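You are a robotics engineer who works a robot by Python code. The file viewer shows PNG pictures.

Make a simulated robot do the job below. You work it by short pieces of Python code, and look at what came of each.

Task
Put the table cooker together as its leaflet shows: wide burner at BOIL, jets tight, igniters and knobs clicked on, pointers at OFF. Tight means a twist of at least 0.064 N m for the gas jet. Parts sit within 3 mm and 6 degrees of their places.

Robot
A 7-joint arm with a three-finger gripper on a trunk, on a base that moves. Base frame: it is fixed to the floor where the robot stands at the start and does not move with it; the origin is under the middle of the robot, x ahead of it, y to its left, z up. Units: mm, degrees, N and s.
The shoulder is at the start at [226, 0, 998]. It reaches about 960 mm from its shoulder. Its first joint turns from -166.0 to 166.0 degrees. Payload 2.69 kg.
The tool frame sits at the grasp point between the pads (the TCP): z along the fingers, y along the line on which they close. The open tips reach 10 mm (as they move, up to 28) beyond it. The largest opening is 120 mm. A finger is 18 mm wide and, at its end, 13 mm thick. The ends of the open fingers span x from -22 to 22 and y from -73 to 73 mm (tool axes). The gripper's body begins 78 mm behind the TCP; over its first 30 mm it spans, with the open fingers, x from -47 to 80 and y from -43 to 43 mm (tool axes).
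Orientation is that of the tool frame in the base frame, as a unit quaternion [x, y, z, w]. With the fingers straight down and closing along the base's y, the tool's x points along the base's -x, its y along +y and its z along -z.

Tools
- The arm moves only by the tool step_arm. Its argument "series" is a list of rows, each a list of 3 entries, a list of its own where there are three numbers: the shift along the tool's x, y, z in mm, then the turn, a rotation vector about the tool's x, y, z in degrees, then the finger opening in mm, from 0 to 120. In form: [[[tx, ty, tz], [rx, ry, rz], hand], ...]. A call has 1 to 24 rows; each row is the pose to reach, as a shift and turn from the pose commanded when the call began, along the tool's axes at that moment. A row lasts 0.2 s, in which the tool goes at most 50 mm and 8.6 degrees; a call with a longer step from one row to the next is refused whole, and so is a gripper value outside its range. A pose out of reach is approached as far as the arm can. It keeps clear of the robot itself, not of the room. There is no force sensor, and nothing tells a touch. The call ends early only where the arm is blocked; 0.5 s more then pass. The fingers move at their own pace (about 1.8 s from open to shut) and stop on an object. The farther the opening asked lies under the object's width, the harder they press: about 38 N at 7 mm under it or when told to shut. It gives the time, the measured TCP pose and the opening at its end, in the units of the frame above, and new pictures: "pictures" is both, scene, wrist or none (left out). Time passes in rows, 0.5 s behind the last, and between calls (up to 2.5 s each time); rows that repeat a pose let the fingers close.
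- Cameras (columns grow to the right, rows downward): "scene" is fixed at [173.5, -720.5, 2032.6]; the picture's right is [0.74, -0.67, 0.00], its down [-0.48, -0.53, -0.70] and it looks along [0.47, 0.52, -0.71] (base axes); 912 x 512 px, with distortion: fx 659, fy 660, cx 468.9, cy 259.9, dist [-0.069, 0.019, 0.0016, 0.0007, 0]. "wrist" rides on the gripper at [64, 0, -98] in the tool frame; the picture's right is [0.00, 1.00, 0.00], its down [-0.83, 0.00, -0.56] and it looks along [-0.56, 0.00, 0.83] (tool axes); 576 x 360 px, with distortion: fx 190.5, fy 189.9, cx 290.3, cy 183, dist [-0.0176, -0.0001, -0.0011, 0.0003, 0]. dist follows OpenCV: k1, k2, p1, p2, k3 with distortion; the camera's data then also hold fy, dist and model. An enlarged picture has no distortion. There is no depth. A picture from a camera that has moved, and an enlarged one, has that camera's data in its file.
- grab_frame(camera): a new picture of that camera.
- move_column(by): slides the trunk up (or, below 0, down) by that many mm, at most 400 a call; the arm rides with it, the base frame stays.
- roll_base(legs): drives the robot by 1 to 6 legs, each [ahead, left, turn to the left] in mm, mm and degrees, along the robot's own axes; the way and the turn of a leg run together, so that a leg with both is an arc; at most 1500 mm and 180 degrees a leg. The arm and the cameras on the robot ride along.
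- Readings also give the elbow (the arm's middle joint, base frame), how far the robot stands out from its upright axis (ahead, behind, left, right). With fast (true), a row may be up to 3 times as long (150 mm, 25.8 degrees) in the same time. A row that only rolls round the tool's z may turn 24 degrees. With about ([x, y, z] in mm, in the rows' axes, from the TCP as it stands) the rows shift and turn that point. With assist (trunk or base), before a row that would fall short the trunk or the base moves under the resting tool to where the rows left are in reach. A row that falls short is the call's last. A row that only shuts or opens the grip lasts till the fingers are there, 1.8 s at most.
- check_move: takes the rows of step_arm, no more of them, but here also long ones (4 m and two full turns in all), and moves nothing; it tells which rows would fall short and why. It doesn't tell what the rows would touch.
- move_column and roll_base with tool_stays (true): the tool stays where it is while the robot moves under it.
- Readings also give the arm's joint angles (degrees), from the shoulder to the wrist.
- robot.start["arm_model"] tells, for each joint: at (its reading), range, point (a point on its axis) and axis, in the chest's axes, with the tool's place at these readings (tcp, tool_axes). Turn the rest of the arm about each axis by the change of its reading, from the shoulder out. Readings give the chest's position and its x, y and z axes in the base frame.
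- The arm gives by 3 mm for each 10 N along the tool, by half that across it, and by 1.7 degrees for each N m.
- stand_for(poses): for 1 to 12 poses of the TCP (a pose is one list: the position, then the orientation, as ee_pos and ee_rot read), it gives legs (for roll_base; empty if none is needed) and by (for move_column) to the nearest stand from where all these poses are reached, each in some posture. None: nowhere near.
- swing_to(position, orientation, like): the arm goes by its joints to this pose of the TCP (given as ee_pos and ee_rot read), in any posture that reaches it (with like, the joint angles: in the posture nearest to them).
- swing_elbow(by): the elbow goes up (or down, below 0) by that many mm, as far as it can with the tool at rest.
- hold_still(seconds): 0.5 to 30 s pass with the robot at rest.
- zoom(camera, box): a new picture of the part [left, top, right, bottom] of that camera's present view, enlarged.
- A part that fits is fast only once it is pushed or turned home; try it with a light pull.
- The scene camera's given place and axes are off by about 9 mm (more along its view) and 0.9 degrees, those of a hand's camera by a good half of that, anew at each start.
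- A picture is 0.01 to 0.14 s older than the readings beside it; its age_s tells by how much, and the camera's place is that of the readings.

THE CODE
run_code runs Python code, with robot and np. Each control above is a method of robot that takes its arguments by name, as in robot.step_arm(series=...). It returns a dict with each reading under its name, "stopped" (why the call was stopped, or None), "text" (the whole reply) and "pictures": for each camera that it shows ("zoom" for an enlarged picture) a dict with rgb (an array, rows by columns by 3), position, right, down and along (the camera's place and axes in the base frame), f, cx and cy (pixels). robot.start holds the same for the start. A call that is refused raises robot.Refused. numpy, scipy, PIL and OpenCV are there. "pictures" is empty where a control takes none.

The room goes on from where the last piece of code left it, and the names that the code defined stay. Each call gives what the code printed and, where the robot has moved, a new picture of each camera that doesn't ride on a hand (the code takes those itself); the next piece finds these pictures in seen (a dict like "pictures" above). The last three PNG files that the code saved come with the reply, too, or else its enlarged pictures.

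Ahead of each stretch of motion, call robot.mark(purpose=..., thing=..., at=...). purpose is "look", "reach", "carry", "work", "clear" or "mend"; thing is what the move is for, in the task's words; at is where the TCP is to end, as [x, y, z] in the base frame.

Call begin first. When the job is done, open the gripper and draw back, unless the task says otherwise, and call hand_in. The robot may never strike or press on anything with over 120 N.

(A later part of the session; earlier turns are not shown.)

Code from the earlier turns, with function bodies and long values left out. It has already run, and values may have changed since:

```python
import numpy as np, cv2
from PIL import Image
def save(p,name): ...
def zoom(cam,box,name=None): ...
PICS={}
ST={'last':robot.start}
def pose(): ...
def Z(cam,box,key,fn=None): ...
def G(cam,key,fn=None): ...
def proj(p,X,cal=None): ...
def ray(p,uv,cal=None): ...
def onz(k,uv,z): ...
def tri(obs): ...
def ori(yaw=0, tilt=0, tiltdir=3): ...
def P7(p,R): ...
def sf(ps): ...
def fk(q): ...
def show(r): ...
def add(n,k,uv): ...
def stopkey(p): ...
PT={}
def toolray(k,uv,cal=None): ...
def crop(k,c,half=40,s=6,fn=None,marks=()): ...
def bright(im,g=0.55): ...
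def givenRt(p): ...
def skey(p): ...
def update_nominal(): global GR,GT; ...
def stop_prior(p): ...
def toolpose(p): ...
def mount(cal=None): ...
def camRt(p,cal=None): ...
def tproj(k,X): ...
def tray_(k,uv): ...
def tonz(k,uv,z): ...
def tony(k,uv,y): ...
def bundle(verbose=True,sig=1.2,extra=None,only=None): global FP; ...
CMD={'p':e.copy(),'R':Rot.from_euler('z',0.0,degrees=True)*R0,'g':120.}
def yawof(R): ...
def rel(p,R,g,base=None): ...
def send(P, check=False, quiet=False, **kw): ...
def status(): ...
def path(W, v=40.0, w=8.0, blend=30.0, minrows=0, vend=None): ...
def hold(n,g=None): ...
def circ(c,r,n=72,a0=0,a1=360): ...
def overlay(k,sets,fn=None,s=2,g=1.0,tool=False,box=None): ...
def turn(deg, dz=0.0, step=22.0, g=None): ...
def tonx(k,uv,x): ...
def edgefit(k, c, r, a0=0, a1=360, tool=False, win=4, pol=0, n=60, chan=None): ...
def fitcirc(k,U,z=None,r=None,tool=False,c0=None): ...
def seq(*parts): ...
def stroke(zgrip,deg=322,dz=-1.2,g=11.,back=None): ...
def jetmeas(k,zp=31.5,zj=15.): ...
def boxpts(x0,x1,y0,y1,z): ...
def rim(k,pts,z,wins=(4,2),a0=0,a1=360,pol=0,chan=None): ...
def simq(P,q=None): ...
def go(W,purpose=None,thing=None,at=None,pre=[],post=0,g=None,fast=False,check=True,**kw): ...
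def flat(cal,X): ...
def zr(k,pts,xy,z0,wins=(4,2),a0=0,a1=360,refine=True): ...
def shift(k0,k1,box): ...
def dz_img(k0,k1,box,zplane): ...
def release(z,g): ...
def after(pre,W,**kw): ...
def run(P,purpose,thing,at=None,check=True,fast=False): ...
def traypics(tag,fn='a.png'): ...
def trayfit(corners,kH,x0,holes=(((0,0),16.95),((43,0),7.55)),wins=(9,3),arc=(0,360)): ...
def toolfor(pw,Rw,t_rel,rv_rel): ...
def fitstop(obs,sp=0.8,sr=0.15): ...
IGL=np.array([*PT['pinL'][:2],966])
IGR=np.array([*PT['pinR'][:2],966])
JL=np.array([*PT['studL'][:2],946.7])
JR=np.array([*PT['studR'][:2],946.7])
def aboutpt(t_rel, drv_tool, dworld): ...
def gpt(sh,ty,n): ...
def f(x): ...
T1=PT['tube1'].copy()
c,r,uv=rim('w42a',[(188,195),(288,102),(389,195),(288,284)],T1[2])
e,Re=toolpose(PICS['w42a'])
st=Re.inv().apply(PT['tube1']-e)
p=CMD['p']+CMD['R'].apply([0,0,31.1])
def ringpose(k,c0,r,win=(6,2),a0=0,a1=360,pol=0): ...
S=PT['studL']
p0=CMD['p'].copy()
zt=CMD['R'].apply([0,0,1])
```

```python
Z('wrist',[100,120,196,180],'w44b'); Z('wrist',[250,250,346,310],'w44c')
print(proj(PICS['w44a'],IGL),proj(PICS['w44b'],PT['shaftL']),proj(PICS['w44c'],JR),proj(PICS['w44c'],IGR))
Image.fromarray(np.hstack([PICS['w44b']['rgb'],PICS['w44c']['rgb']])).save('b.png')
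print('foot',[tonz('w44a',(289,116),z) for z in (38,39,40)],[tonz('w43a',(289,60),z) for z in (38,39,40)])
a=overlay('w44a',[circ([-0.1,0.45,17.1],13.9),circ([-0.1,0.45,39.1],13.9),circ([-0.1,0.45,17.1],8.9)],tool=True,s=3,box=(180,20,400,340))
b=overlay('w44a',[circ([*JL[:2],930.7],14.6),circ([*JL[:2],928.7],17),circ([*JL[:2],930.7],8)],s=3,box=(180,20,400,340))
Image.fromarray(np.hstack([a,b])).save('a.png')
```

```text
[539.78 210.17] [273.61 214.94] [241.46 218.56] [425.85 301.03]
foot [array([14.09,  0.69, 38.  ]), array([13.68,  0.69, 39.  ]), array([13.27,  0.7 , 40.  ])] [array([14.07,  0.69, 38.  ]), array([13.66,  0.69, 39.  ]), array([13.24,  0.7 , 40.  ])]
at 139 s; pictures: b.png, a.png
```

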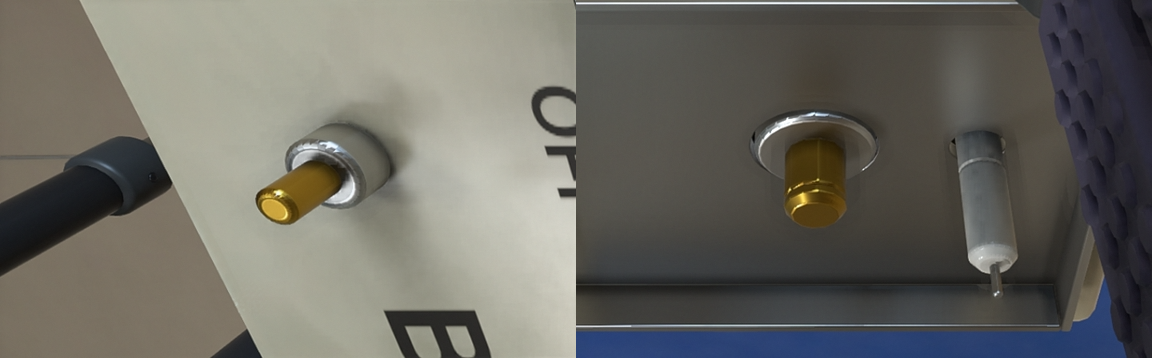

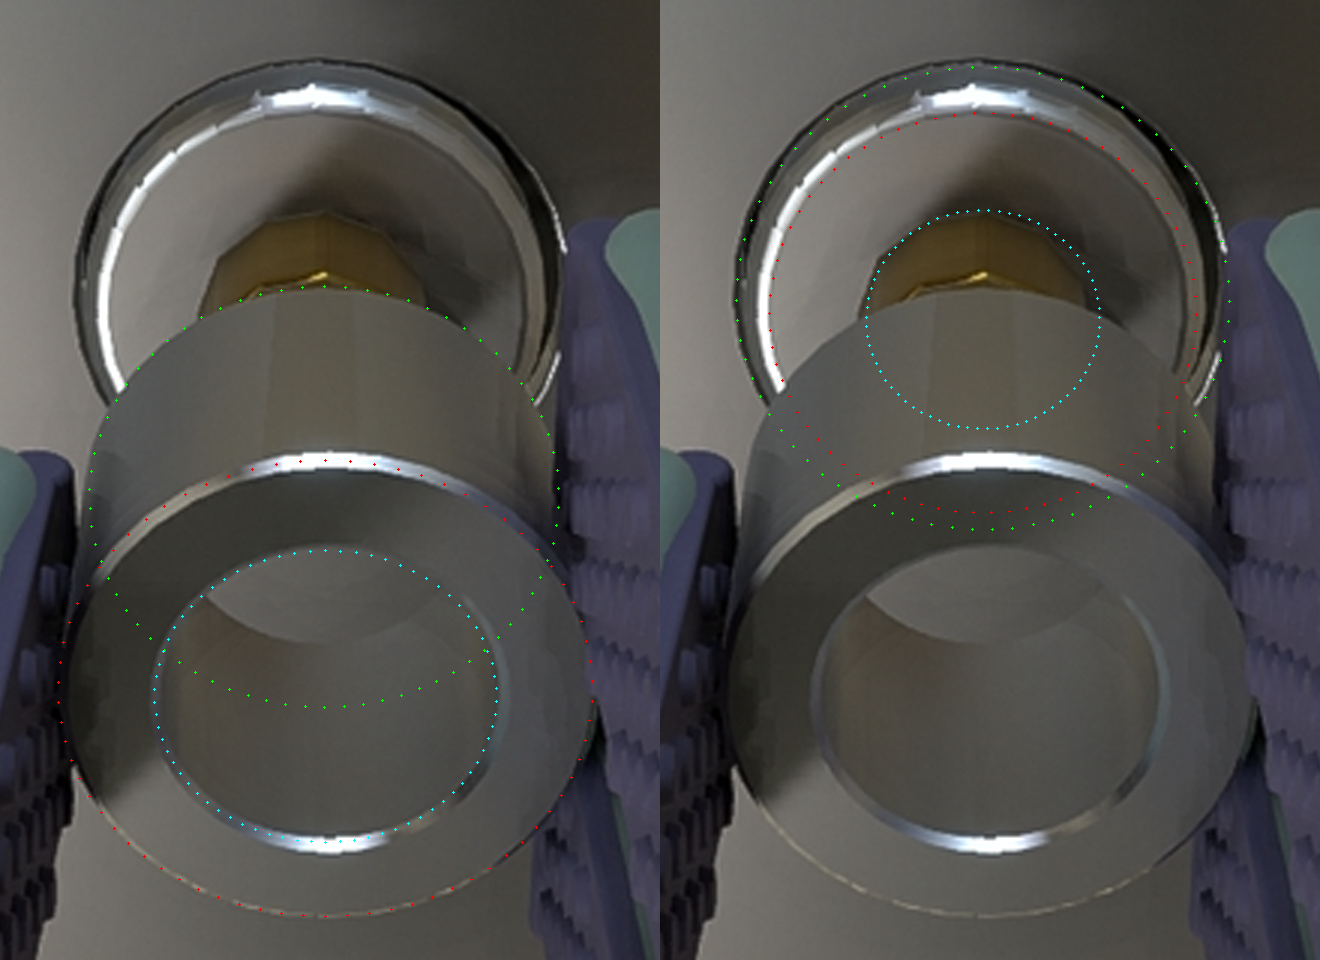

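```python
e,Re=fitstop([('w44a',IGL,(535,207)),('w44b',PT['shaftL'],(274,210)),('w44c',JR,(239,214)),('w44c',IGR,(422,295)),('w44a',np.array([*JL[:2],930.7]),proj(PICS['w44a'],[*JL[:2],930.7])+[-3,0])])
foot=e+Re.apply([-0.2,0.45,39]); d=np.array([*JL[:2],930.7])-foot; print(d)
p=CMD['p']+[d[0],d[1],0]; zs=CMD['p'][2]+d[2]
go([((p[0],p[1],992),None,None),((p[0],p[1],zs-0.5),None,None)],v=8,blend=2,check=False)
Z('wrist',[232,120,348,200],'w45a','a.png'); print(toolpose(PICS['w45a'])[0]-CMD['p'])
```

```text
stop corr [ 0.55  0.04  1.01 -0.05  0.01  0.05] res [ 0.2  0.5  0.   1.  -0.5 -0.3 -0.   0.7  0.4 -2.1] tool-cmd [ 0.61  0.82 -0.31] [ 0.02  0.11 -0.02]
[ -0.59  -0.03 -28.99]
t 140.5 cmd [836.28 382.79 969.51] yaw -87.2 err [ 1.12 -0.59 -1.11] [ 0.    0.   -0.05] grip 26.1 q [-2.1, 112.7, -80.5, 92.5, -66.6, 97.8, 5.4] elbow [852.9, 26.5, 1140.2] chest [427.6, -19.7, 997.0]
[ 1.23  0.19 -0.85]
at 140 s; pictures: scene, a.png
```

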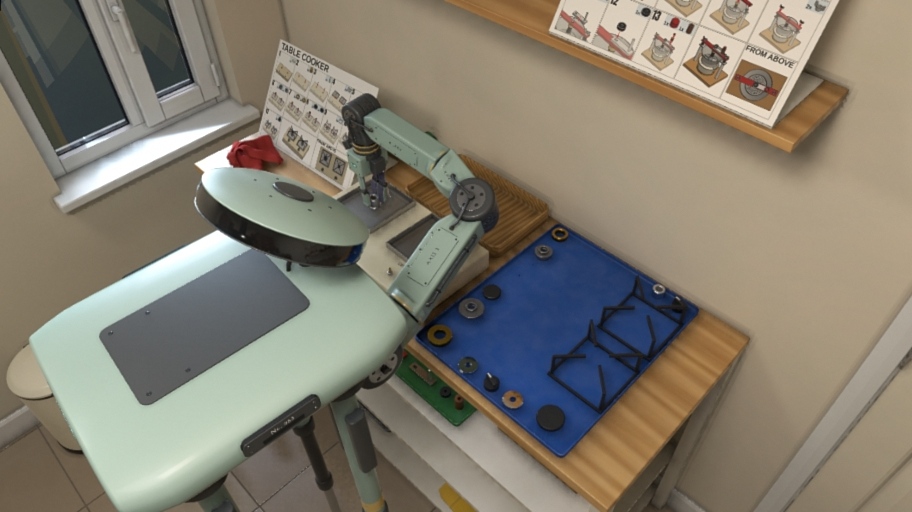

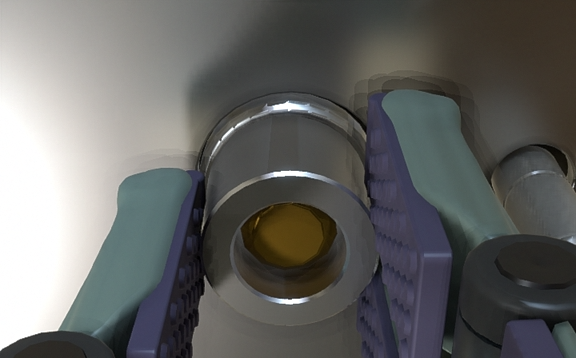

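```python
T2=PT['tube2'].copy(); Rg=ori(-86.8,5); zt=Rg.apply([0,0,1]); hv=T2-zt*46; p0=CMD['p'].copy()
P=after(hold(1,34.),[((p0[0],p0[1],1022),None,34),((hv[0]-45,hv[1]+70,1010),Rg,None),(hv-zt*50,Rg,None),(hv,None,None)],v=48,w=8.3,blend=14)
print(len(P),simq(P)[-1]); run(P,'reach','burner tube',T2-zt*15)
G('wrist','w46','b.png'); Z('wrist',[242,125,338,185],'w46a','a.png'); Z('wrist',[242,180,338,250],'w46b','c.png'); print(proj(PICS['w46a'],T2))
```

```text
21 [  44.17   99.79  -76.85   45.97  -91.96  101.22  -90.62  804.74 -241.85 1066.11]
t 145.3 cmd [1172.53 -260.44  931.02] yaw -86.8 err [-0.33 -0.26 -0.92] [ 0.13 -0.1  -0.03] grip 33.8 q [44.6, 102.1, -82.6, 45.9, -86.2, 98.7, -90.6] elbow [799.7, -244.5, 1078.8] chest [427.6, -19.7, 997.6]
[287.31 202.07]
at 145 s; pictures: scene, b.png, a.png, c.png
```

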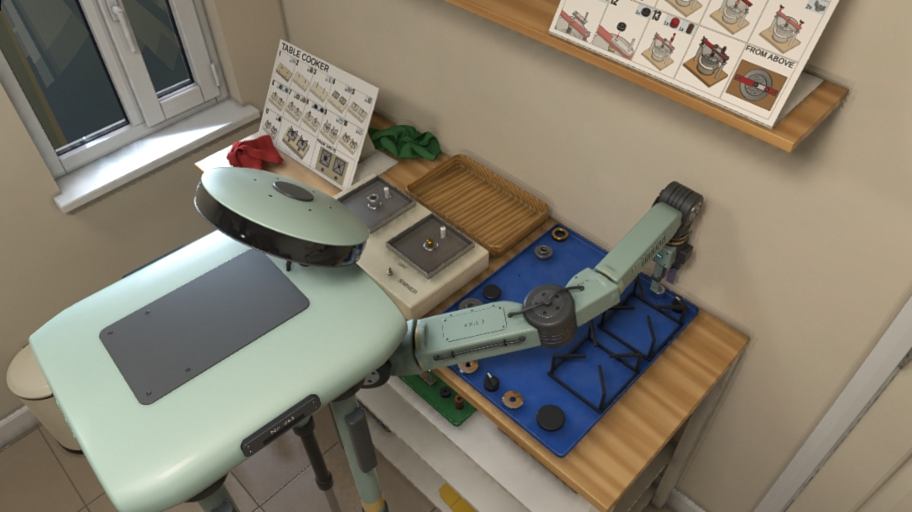

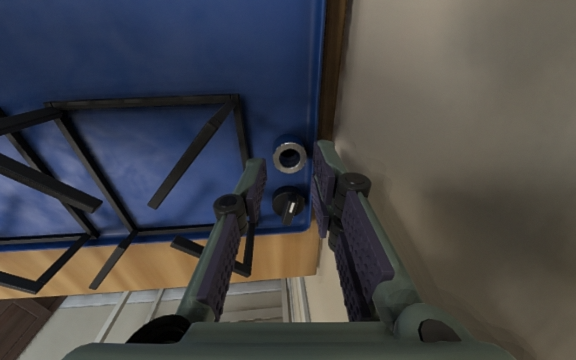

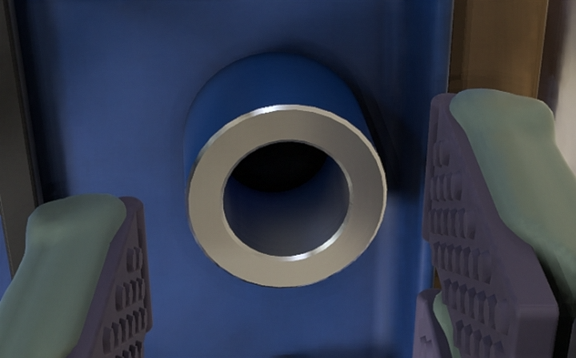

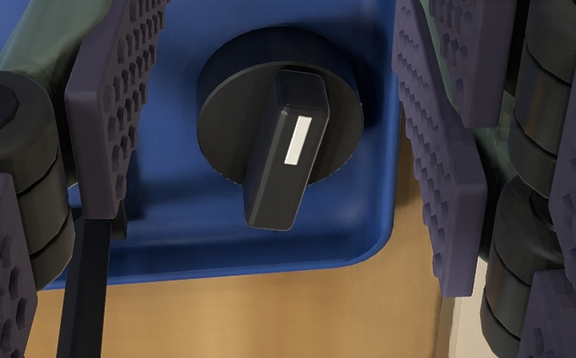

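```python
c,r,uv=rim('w46a',[(187,198),(287,105),(387,198),(287,287)],T2[2]); add('tube2','w46a',tuple(uv))
e,Re=toolpose(PICS['w46a']); st=Re.inv().apply(c-e); print(st)
Z('wrist',[130,80,260,215],'w46g')
p=CMD['p']+CMD['R'].apply([st[0],st[1]-0.58,31.1])
go([(p,None,34)],v=13,post=2,g=23,check=False)
Z('wrist',[232,120,348,200],'w47a'); print(ringpose('w47a',[0,0.5,17],13.9))
S=PT['studR']; p0=CMD['p'].copy(); zt=CMD['R'].apply([0,0,1])
if 24.5<ST['last']['grip_width']<28:
    go([(p0-zt*95,None,None),((1100,-170,1025),ori(-87.2),None),((S[0]+10,S[1]-15,1025),None,None),((S[0]-0.7,S[1]-0.6,999),None,None)],'carry','burner tube',[S[0],S[1],969],v=46,blend=12)
    Z('wrist',[232,120,348,200],'w48a'); Z('wrist',[100,120,196,180],'w48b'); print(ringpose('w48a',[0,0.5,17],13.9))
    print(proj(PICS['w48a'],IGR),proj(PICS['w48b'],PT['shaftR']))
    Image.fromarray(np.hstack([PICS['w48b']['rgb'],PICS['w48a']['rgb']])).save('b.png')
    a=overlay('w48a',[circ([-0.1,0.45,17.1],13.9),circ([-0.1,0.45,39.1],13.9),circ([-0.1,0.45,17.1],8.9)],tool=True,s=3,box=(180,20,400,340))
    b=overlay('w48a',[circ([*JR[:2],930.7],14.6),circ([*JR[:2],930.7],8)],s=3,box=(180,20,400,340))
    Image.fromarray(np.hstack([a,b])).save('a.png')
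```

```text
w46a [1176.51 -259.86  885.19] r 13.78 res 0.05 [287.26 199.63]
[ 0.3   0.43 44.92]
t 147.2 cmd [1175.08 -260.01  900.02] yaw -86.8 err [ 0.72 -1.29  2.28] [ 0.06 -0.35 -0.2 ] grip 26.5 q [45.8, 99.8, -83.3, 48.7, -87.0, 95.9, -89.3] elbow [799.2, -251.6, 1063.1] chest [426.9, -19.5, 998.8]
(array([ 0.05,  0.83, 16.27]), np.float64(0.06973620274689285))
t 150.9 cmd [846.78 172.64 999.  ] yaw -87.2 err [ 0.92 -0.84 -0.8 ] [-0.    0.16 -0.37] grip 26.5 q [34.2, 112.5, -65.0, 115.8, -58.4, 100.5, -2.9] elbow [817.4, -177.8, 1150.4] chest [426.5, -20.5, 998.2]
(array([ 0.07,  0.71, 16.08]), np.float64(0.09717670364649766))
[543.52 201.82] [281.72 208.93]
at 151 s; pictures: scene, b.png, a.png
```

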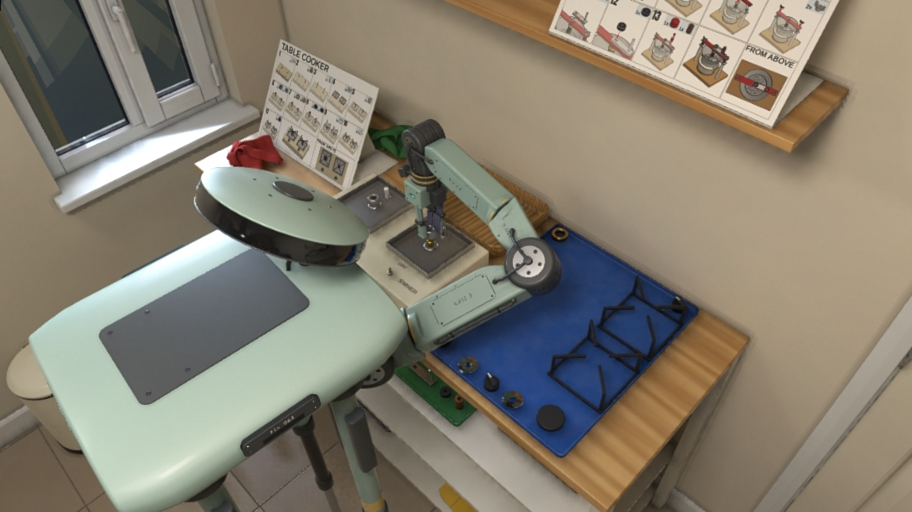

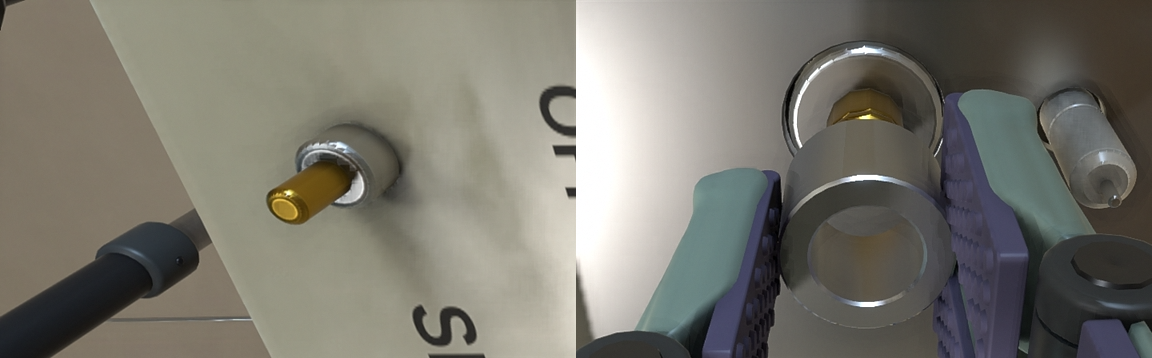

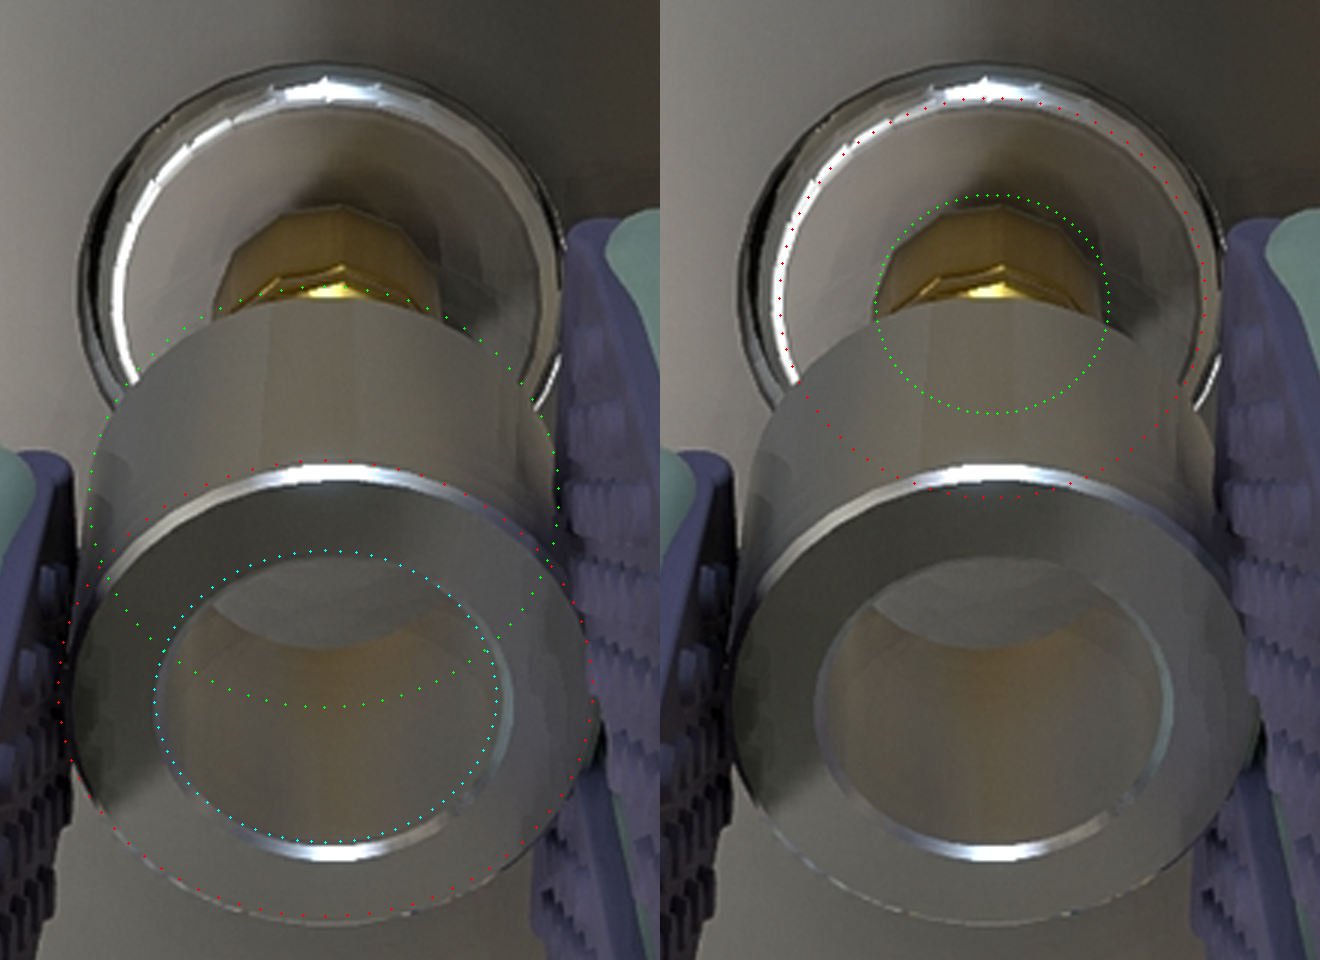

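```python
B=np.array([*JR[:2],930.7])
e,Re=fitstop([('w48a',IGR,(539,202)),('w48b',PT['shaftR'],(284,209)),('w48a',B,proj(PICS['w48a'],B)+[-1.3,3.5])])
ft=tonz('w48a',(290,119.5),38.1)-[13.9,0,0]; print(ft)
foot=e+Re.apply([ft[0],0.7,38.1]); d=B-foot; print(d)
p=CMD['p']+[d[0],d[1],0]; zs=CMD['p'][2]+d[2]
go([((p[0],p[1],992),None,None),((p[0],p[1],zs-0.7),None,None)],v=8,blend=2,check=False)
Z('wrist',[232,120,348,200],'w49a','a.png'); print(toolpose(PICS['w49a'])[0]-CMD['p'])
```

```text
stop corr [0.39 0.54 0.74 0.08 0.04 0.06] res [ 0.6  1.1 -0.   0.6 -0.5 -2.1] tool-cmd [0.18 0.6  0.39] [ 0.11  0.15 -0.22]
[-0.47  0.86 38.1 ]
[ -0.08   0.36 -30.59]
t 152.3 cmd [846.7  172.99 967.71] yaw -87.2 err [ 0.   -0.09  0.39] [ 0.08  0.08 -0.37] grip 26.5 q [34.5, 110.6, -67.9, 119.0, -61.2, 97.8, -2.1] elbow [820.7, -180.3, 1138.4] chest [426.6, -20.4, 998.2]
[0.1  0.45 0.46]
at 152 s; pictures: scene, a.png
```

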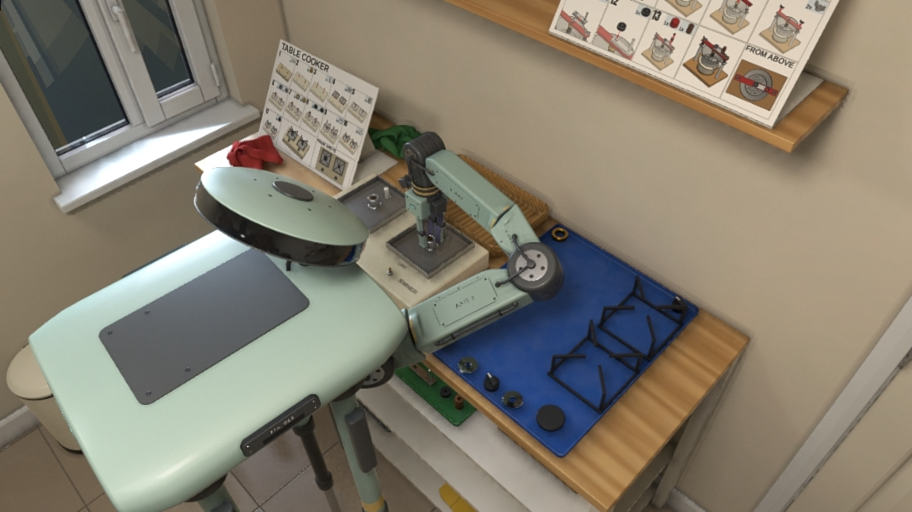

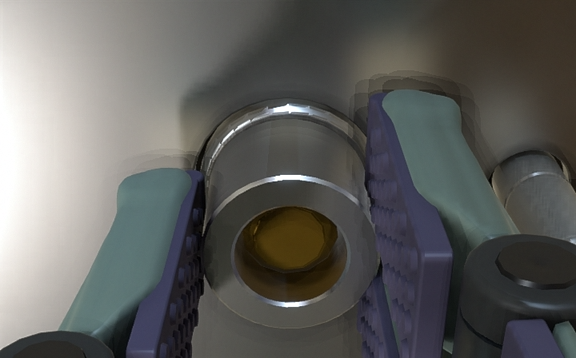

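```python
def ext(g): return 26.87-66+np.sqrt(66**2-(g/2-15.2)**2)
for z in (870,872,874):
    print(z,'rim',onz('w1e',(470,10),z),onz('w1e',(462,350),z),onz('w0a',(498,100),z),onz('s2',(250,228),z),onz('w42',(200,13),z))
print('cooker side',onz('w1e',(537,20),922),onz('w1e',(516,350),922),onz('w1e',(520,20),860))
print('front rim',onz('w0a',(200,28),872),onz('w0a',(450,8),872))
for n in ('baseW','baseS','crownW','crownS','capS','wash1'): print(n,PT[n])
b=PT['baseW']
a=overlay('s2',[circ([b[0],b[1],880],29),circ([b[0],b[1],872],29)],s=3,box=(330,140,540,320))
b=PT['baseS']
c=overlay('w38C',[circ([b[0],b[1],880],22),circ([b[0],b[1],872],22),circ([b[0],b[1],863],19)],s=3,box=(190,178,480,358))
Image.fromarray(np.hstack([a,c])).save('a.png')
```

```text
870 rim [783.55  34.99 870.  ] [911.09  43.49 870.  ] [722.48  30.73 870.  ] [777.3   41.18 870.  ] [1104.7    54.74  870.  ]
872 rim [783.66  34.7  872.  ] [910.51  43.15 872.  ] [721.31  30.57 872.  ] [776.25  39.88 872.  ] [1105.24   54.47  872.  ]
874 rim [783.78  34.41 874.  ] [909.94  42.82 874.  ] [720.14  30.42 874.  ] [775.2   38.57 874.  ] [1105.78   54.2   874.  ]
cooker side [789.17  49.63 922.  ] [896.24  56.49 922.  ] [786.13  56.28 860.  ]
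front rim [ 680.49 -115.5   872.  ] [670.25   5.76 872.  ]
baseW [817.45  -4.5  886.82]
baseS [1071.56    9.66  886.36]
crownW [717.36 -11.27 876.03]
crownS [1151.87   27.56  876.04]
capS [887.33   2.24 877.39]
wash1 [ 711.37 -110.52  871.32]
at 152 s; pictures: a.png
```

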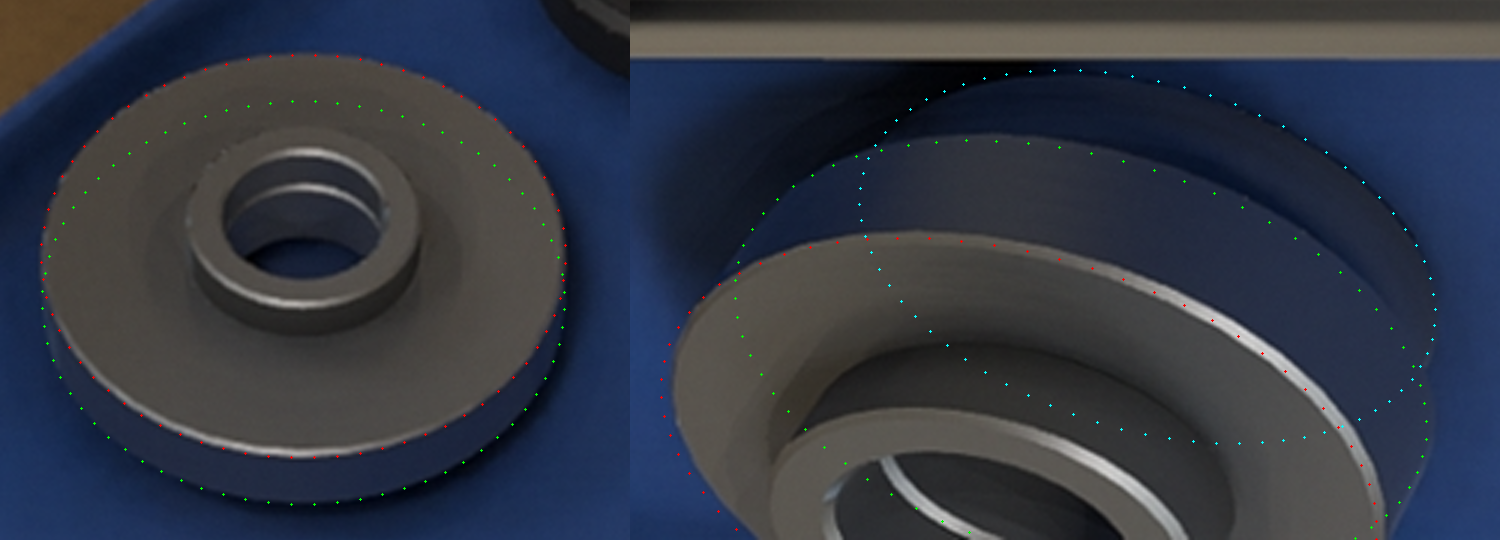

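```python
B=PT['baseW']; p0=CMD['p'].copy()
P=after(hold(1,34.),[((p0[0],p0[1],1000),None,34),((p0[0]-3,p0[1]-20,1012),None,64),((B[0]-1,B[1],1005),None,None),((B[0]-1,B[1],928),None,None)],v=42,blend=12)
print(len(P),simq(P)[-1]); run(P,'reach','wide burner base',[B[0],B[1],897])
G('wrist','w50','b.png'); Z('wrist',[222,110,358,195],'w50a','a.png'); print(proj(PICS['w50a'],B))
```

```text
10 [  63.64   93.77  -59.49  136.21  -64.44  107.65  -15.24  712.39 -328.14 1039.78]
t 154.9 cmd [816.45  -4.5  928.  ] yaw -87.2 err [-0.35 -0.2  -0.2 ] [ 0.08  0.08 -0.37] grip 63.5 q [69.9, 104.8, -63.8, 136.3, -60.7, 96.2, -21.1] elbow [674.6, -332.1, 1104.7] chest [426.6, -20.4, 998.2]
[299.19 218.83]
at 155 s; pictures: scene, b.png, a.png
```

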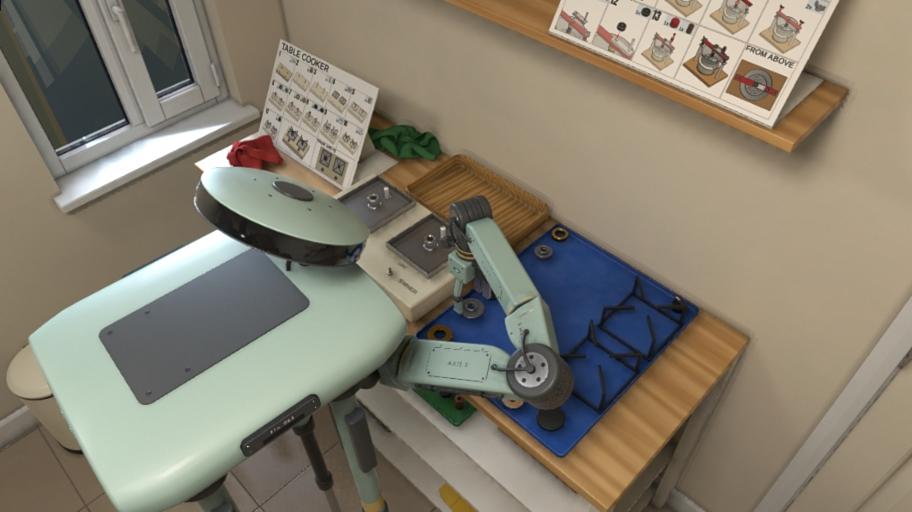

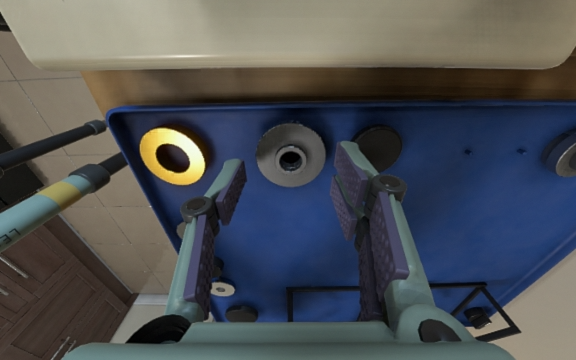

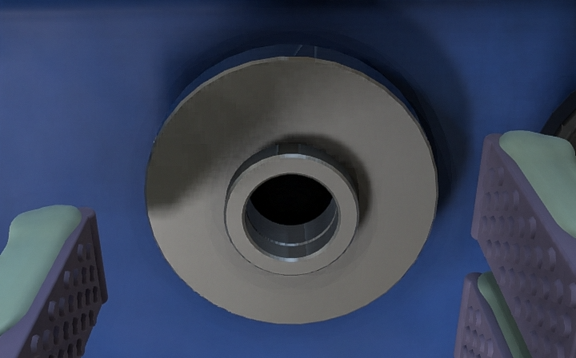

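```python
Z('wrist',[120,115,230,195],'w50b'); Z('wrist',[335,112,431,172],'w50c'); Z('wrist',[195,265,291,325],'w50d')
Image.fromarray(np.hstack([bright(PICS[k]['rgb'],.7) for k in ('w50b','w50c','w50d')])).save('b.png')
c,r,uv=rim('w50a',[(146,190),(291,57),(437,195),(291,324)],880.1); print(ringpose('w50a',[0,0,47.5],29,win=(12,3)))
e,Re=toolpose(PICS['w50a']); st=Re.inv().apply(c-e); print('base in tool',st,'tool-cmd',e-CMD['p'])
print('tips',tonx('w50a',(94,210),9),tonx('w50a',(487,137),22),ext(63.5))
cc=PT['crownW'].copy(); cc[2]=875.6
for w in (12,3): cc,r,e_=fitcirc('w50b',edgefit('w50b',cc,27,win=w,n=90,pol=-1),z=875.6,c0=cc)
print('crownW',cc,r,e_)
```

```text
w50a [815.89  -4.48 880.1 ] r 28.83 res 0.06 [290.82 202.9 ]
(array([-0.7 ,  1.11, 47.59]), np.float64(0.07196250796981118))
base in tool [-0.31  1.12 46.83] tool-cmd [-1.66  0.23 -1.07]
tips [  9.   -32.18  25.17] [22.   32.2  24.72] 24.761294399158956
crownW [714.76 -11.64 875.6 ] 26.628731292376006 0.03298691579638202
at 155 s; pictures: b.png
```

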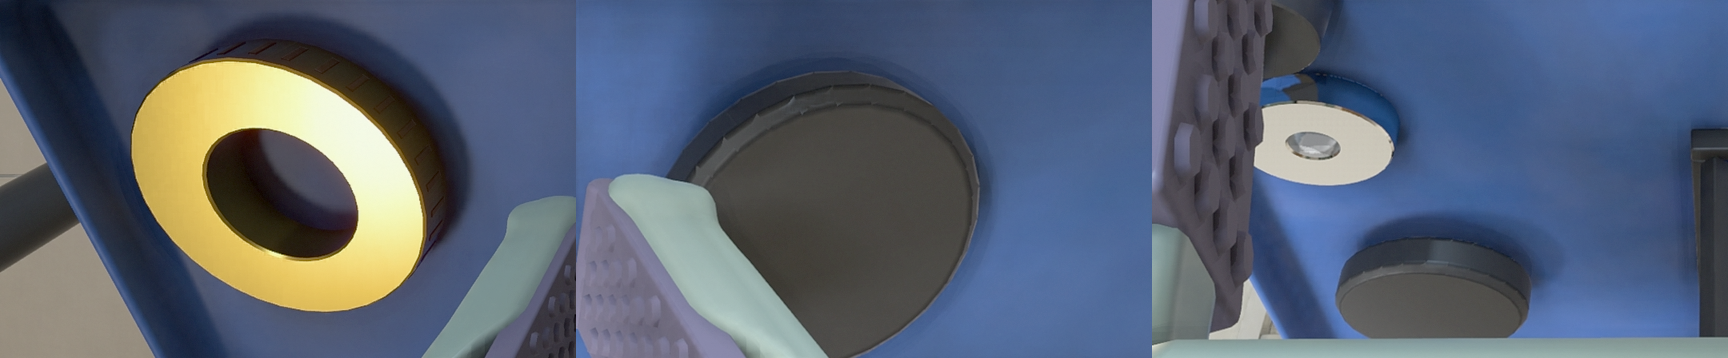

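```python
p=CMD['p']+CMD['R'].apply([-0.5,0.7,30.2])
go([(p,None,64)],v=13,post=2,g=53,check=False)
Z('wrist',[212,110,368,215],'w51a'); print(ST['last']['grip_width'],ringpose('w51a',[0,0.3,17],28.9,win=(10,3),a0=-60,a1=60))
S=PT['studL']; p0=CMD['p'].copy()
if 55<ST['last']['grip_width']<59:
    go([((p0[0],p0[1],1030),None,None),((830,190,1035),ori(-35),None),((S[0]-1,S[1]-15,1030),ori(2.8),None),((S[0]-0.6,S[1]-0.6,1012),None,None)],'carry','wide burner base',[S[0],S[1],978],v=44,blend=12)
    G('wrist','w52','b.png'); Z('wrist',[212,100,368,215],'w52a','a.png')
```

```text
t 156.8 cmd [817.18  -4.96 897.8 ] yaw -87.2 err [ 1.02 -1.14 -1.1 ] [ 0.08  0.08 -0.37] grip 57.1 q [70.0, 103.0, -68.2, 138.6, -65.1, 94.0, -20.6] elbow [676.3, -337.9, 1091.7] chest [426.6, -20.4, 998.2]
57.1 (array([ 0.23,  0.15, 16.62]), np.float64(0.04154053095457044))
t 160.7 cmd [ 836.68  382.82 1012.  ] yaw 2.8 err [ 0.62  0.38 -1.2 ] [ 0.12 -0.11 -0.28] grip 57.1 q [-4.1, 112.3, -75.2, 88.2, -67.5, 104.4, -84.5] elbow [854.9, 38.8, 1144.0] chest [426.7, -20.4, 998.3]
at 161 s; pictures: scene, b.png, a.png
```

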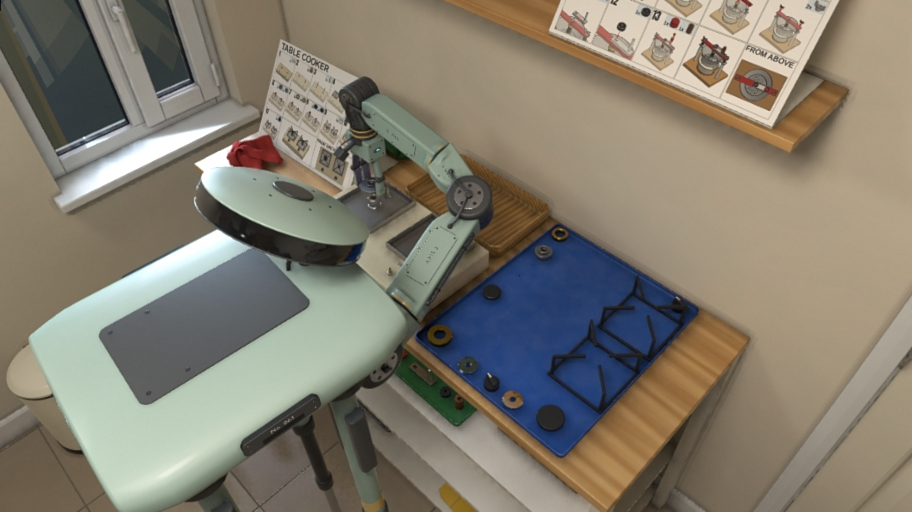

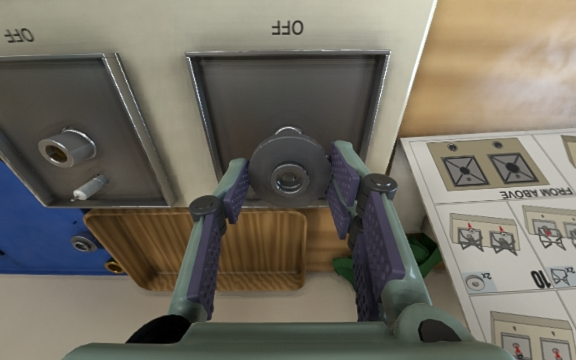

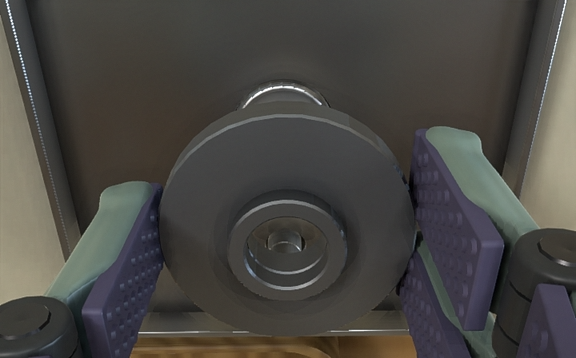

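```python
Z('wrist',[242,110,338,170],'w52b'); Z('wrist',[25,120,135,210],'w52c'); Z('wrist',[242,150,338,210],'w52d')
def chk(k,Jxy,s=2,box=None):
    return overlay(k,[circ([*Jxy[:2],930.7],14.6),circ([*Jxy[:2],952.7],14),circ([*Jxy[:2],952.7],8.8),IGL,IGR],s=s,box=box,g=.75)
cb,e_=ringpose('w52d',[0.2,0.15,10.4],12.9,win=(8,3)); print(cb,e_,ringpose('w52a',[0.2,0.15,16.6],28.9,win=(6,3),a0=-70,a1=70),ringpose('w52a',[0.2,0.15,16.6],28.9,win=(6,3)))
Image.fromarray(np.vstack([np.hstack([chk('w52b',JL,box=(100,0,480,358)),chk('w52c',JR,box=(0,0,480,358))])])).save('a.png')
overlay('w52a',[circ([0.2,0.15,16.6],28.9),circ([0.2,0.15,24.6],28.9),circ([0.2,0.15,10.4],12.9),circ([0.2,0.15,10.4],9)],'b.png',tool=True,s=3,g=.7,box=(140,70,440,350))
```

```text
[ 0.53  0.21 10.17] 0.02815385635117007 (array([-0.21,  0.07, 15.87]), np.float64(0.08227363699339207)) (array([-0.71,  0.18, 17.35]), np.float64(0.14640983749220382))
at 161 s; pictures: a.png, b.png
```

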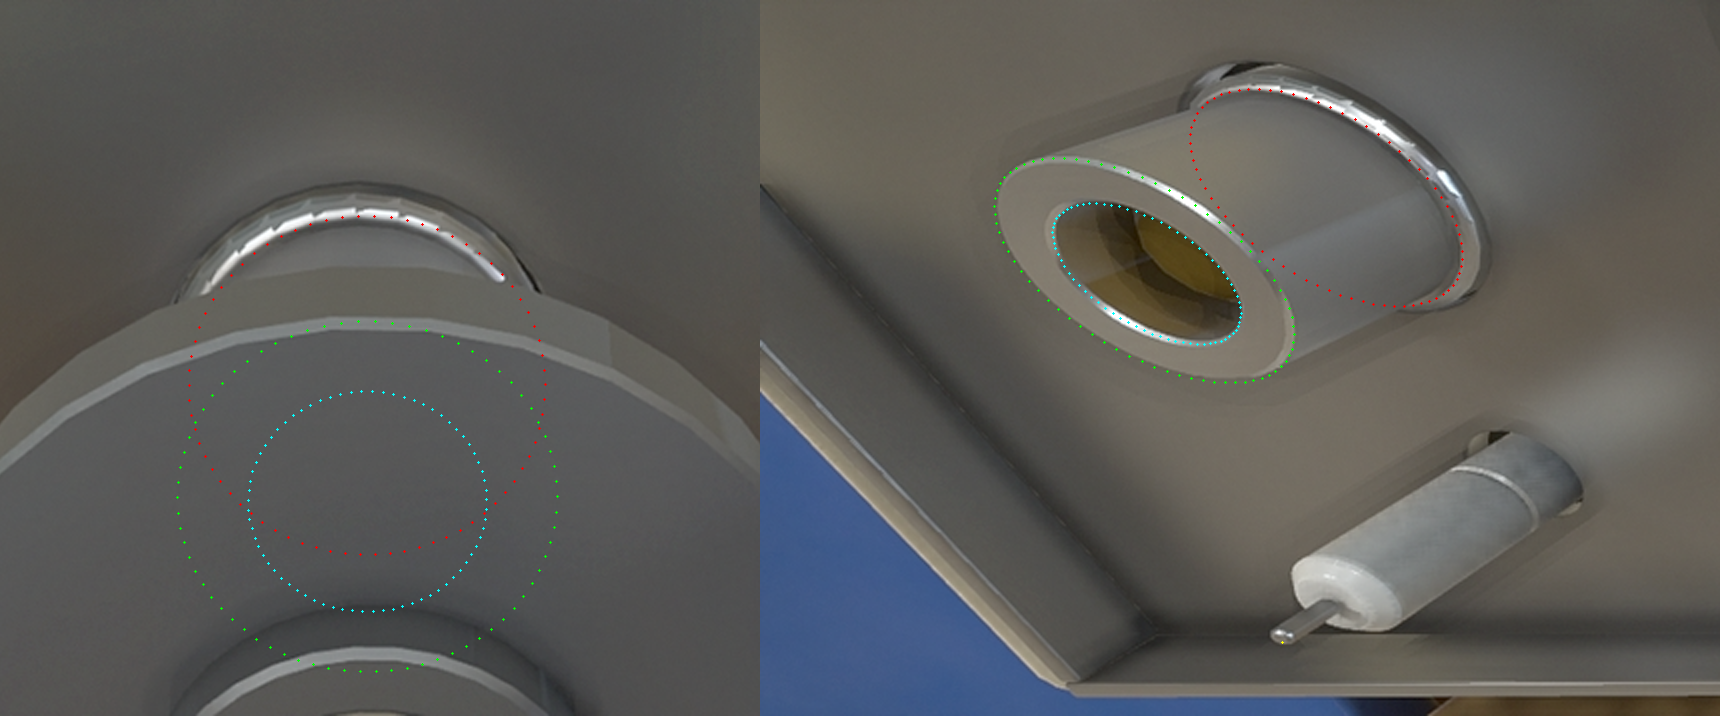

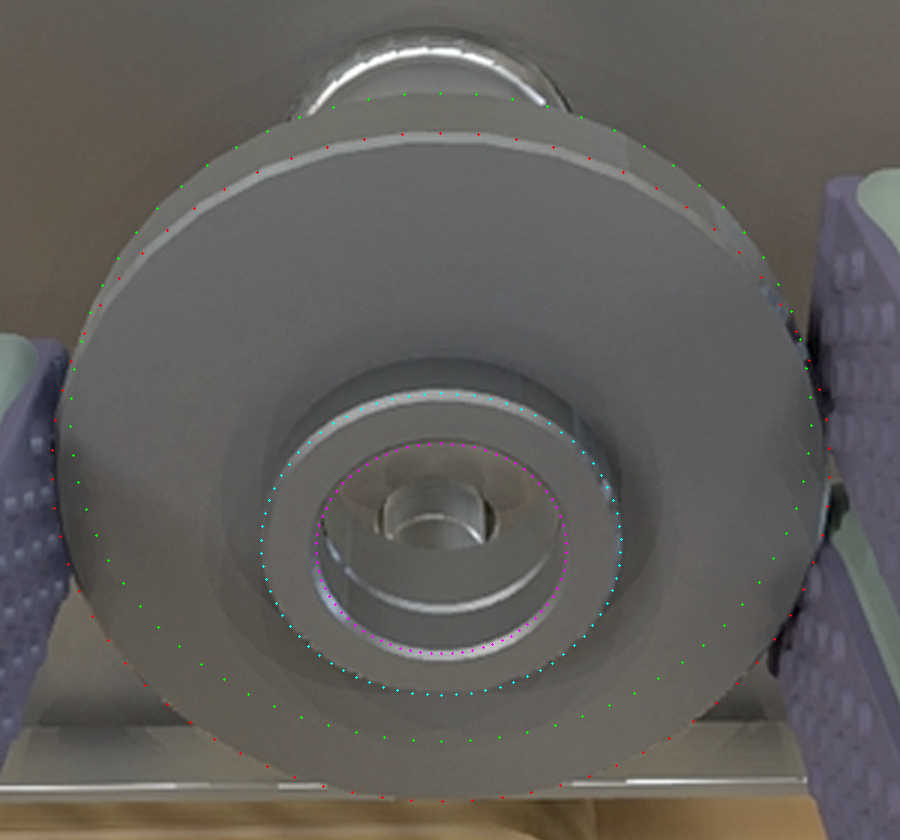

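```python
B=np.array([*JL[:2],930.7]); TR=np.array([*JR[:2],952.7])
e,Re=fitstop([('w52b',B,proj(PICS['w52b'],B)+[-4,2]),('w52b',B,proj(PICS['w52b'],B)+[-4,2]),('w52c',IGR,(260.5,317.5)),('w52c',TR,proj(PICS['w52c'],TR)+[0,-1])])
foot=e+Re.apply([0.2,0.15,24.6]); d=np.array([*JL[:2],952.7])-foot; print(d)
p=CMD['p']+[d[0],d[1],0]; zs=CMD['p'][2]+d[2]
go([((p[0],p[1],1003),None,None),((p[0],p[1],zs-0.8),None,None)],v=8,blend=2,check=False)
Z('wrist',[212,100,368,215],'w53a'); Z('wrist',[242,150,338,210],'w53d'); Z('scene',[340,170,420,235],'s23','b.png'); print(toolpose(PICS['w53a'])[0]-CMD['p'])
Image.fromarray(np.hstack([PICS['w53a']['rgb'],PICS['w53d']['rgb']])).save('a.png')
```

```text
stop corr [-0.48  0.75  0.38 -0.09 -0.    0.14] res [ 0.1 -0.3  0.1 -0.3 -0.1  1.4  0.2 -0.5] tool-cmd [-0.17  1.37 -0.62] [-0.03 -0.12 -0.19]
[  0.92  -0.88 -34.08]
t 162.1 cmd [837.6  381.94 977.12] yaw 2.8 err [ 1.1  -1.04  0.98] [ 0.   -0.11 -0.28] grip 57.1 q [-3.1, 109.8, -77.0, 91.7, -69.4, 101.7, -83.5] elbow [860.7, 34.4, 1130.0] chest [426.6, -20.5, 998.4]
[ 0.68 -0.41  0.87]
at 162 s; pictures: scene, b.png, a.png
```

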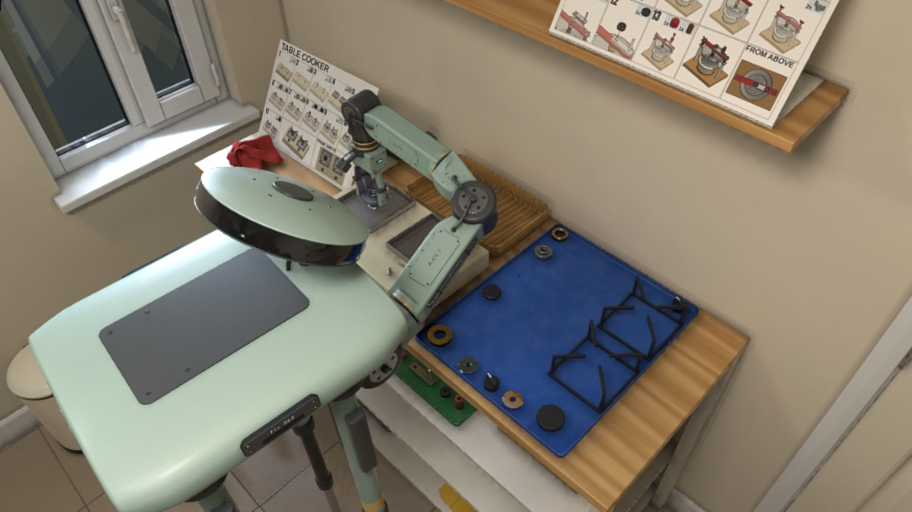

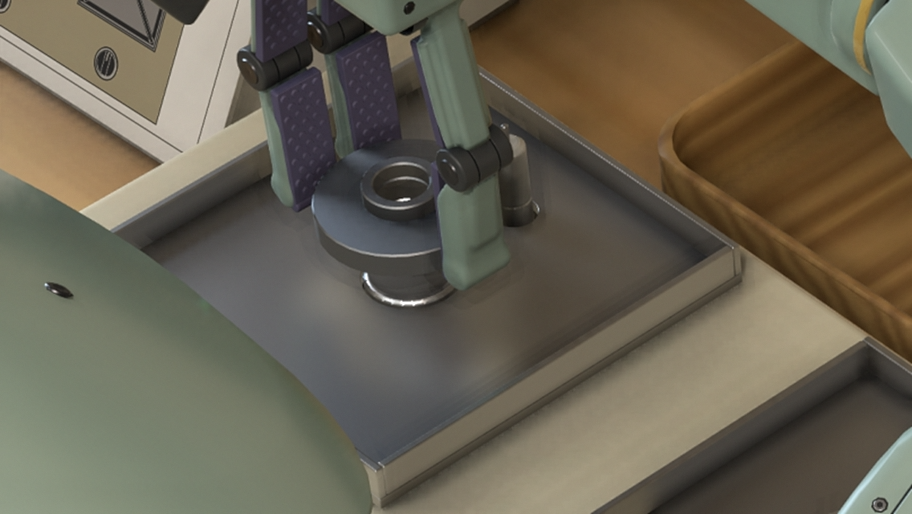

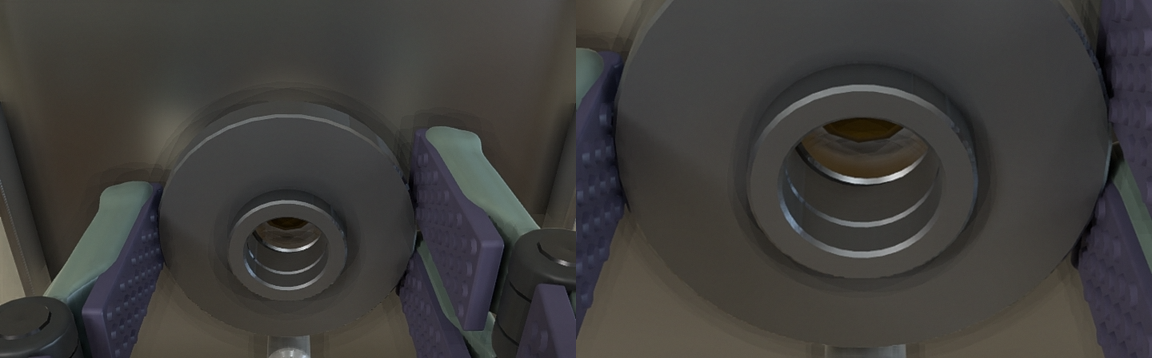

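```python
B=PT['baseS']; p0=CMD['p'].copy()
P=after(hold(1,65.),[((p0[0],p0[1],1020),None,65),((B[0]-25,B[1]+45,1010),ori(-75),50),((B[0]+0.5,B[1],975),ori(-87.2),None),((B[0]+0.5,B[1],928),None,None)],v=46,w=8.3,blend=14)
print(len(P),simq(P)[-1]); run(P,'reach','small burner base',[B[0],B[1],898])
Z('wrist',[222,110,358,195],'w54a','a.png'); Z('scene',[340,170,420,235],'s24','b.png'); print(ringpose('w54a',[0,0,47.5],21.9,win=(12,3)))
```

```text
16 [  42.27  106.38  -82.65   87.07  -73.87   97.89  -45.9   804.53 -226.59 1104.27]
t 166.0 cmd [1072.06    9.66  928.  ] yaw -87.2 err [ 0.84 -1.06 -1.8 ] [ 0.    0.   -0.05] grip 50.0 q [42.6, 106.8, -83.1, 87.3, -73.5, 97.3, -46.1] elbow [803.1, -227.0, 1108.6] chest [426.6, -20.4, 998.4]
(array([ 0.42, -0.44, 47.87]), np.float64(0.07116619606780006))
at 166 s; pictures: scene, a.png, b.png
```

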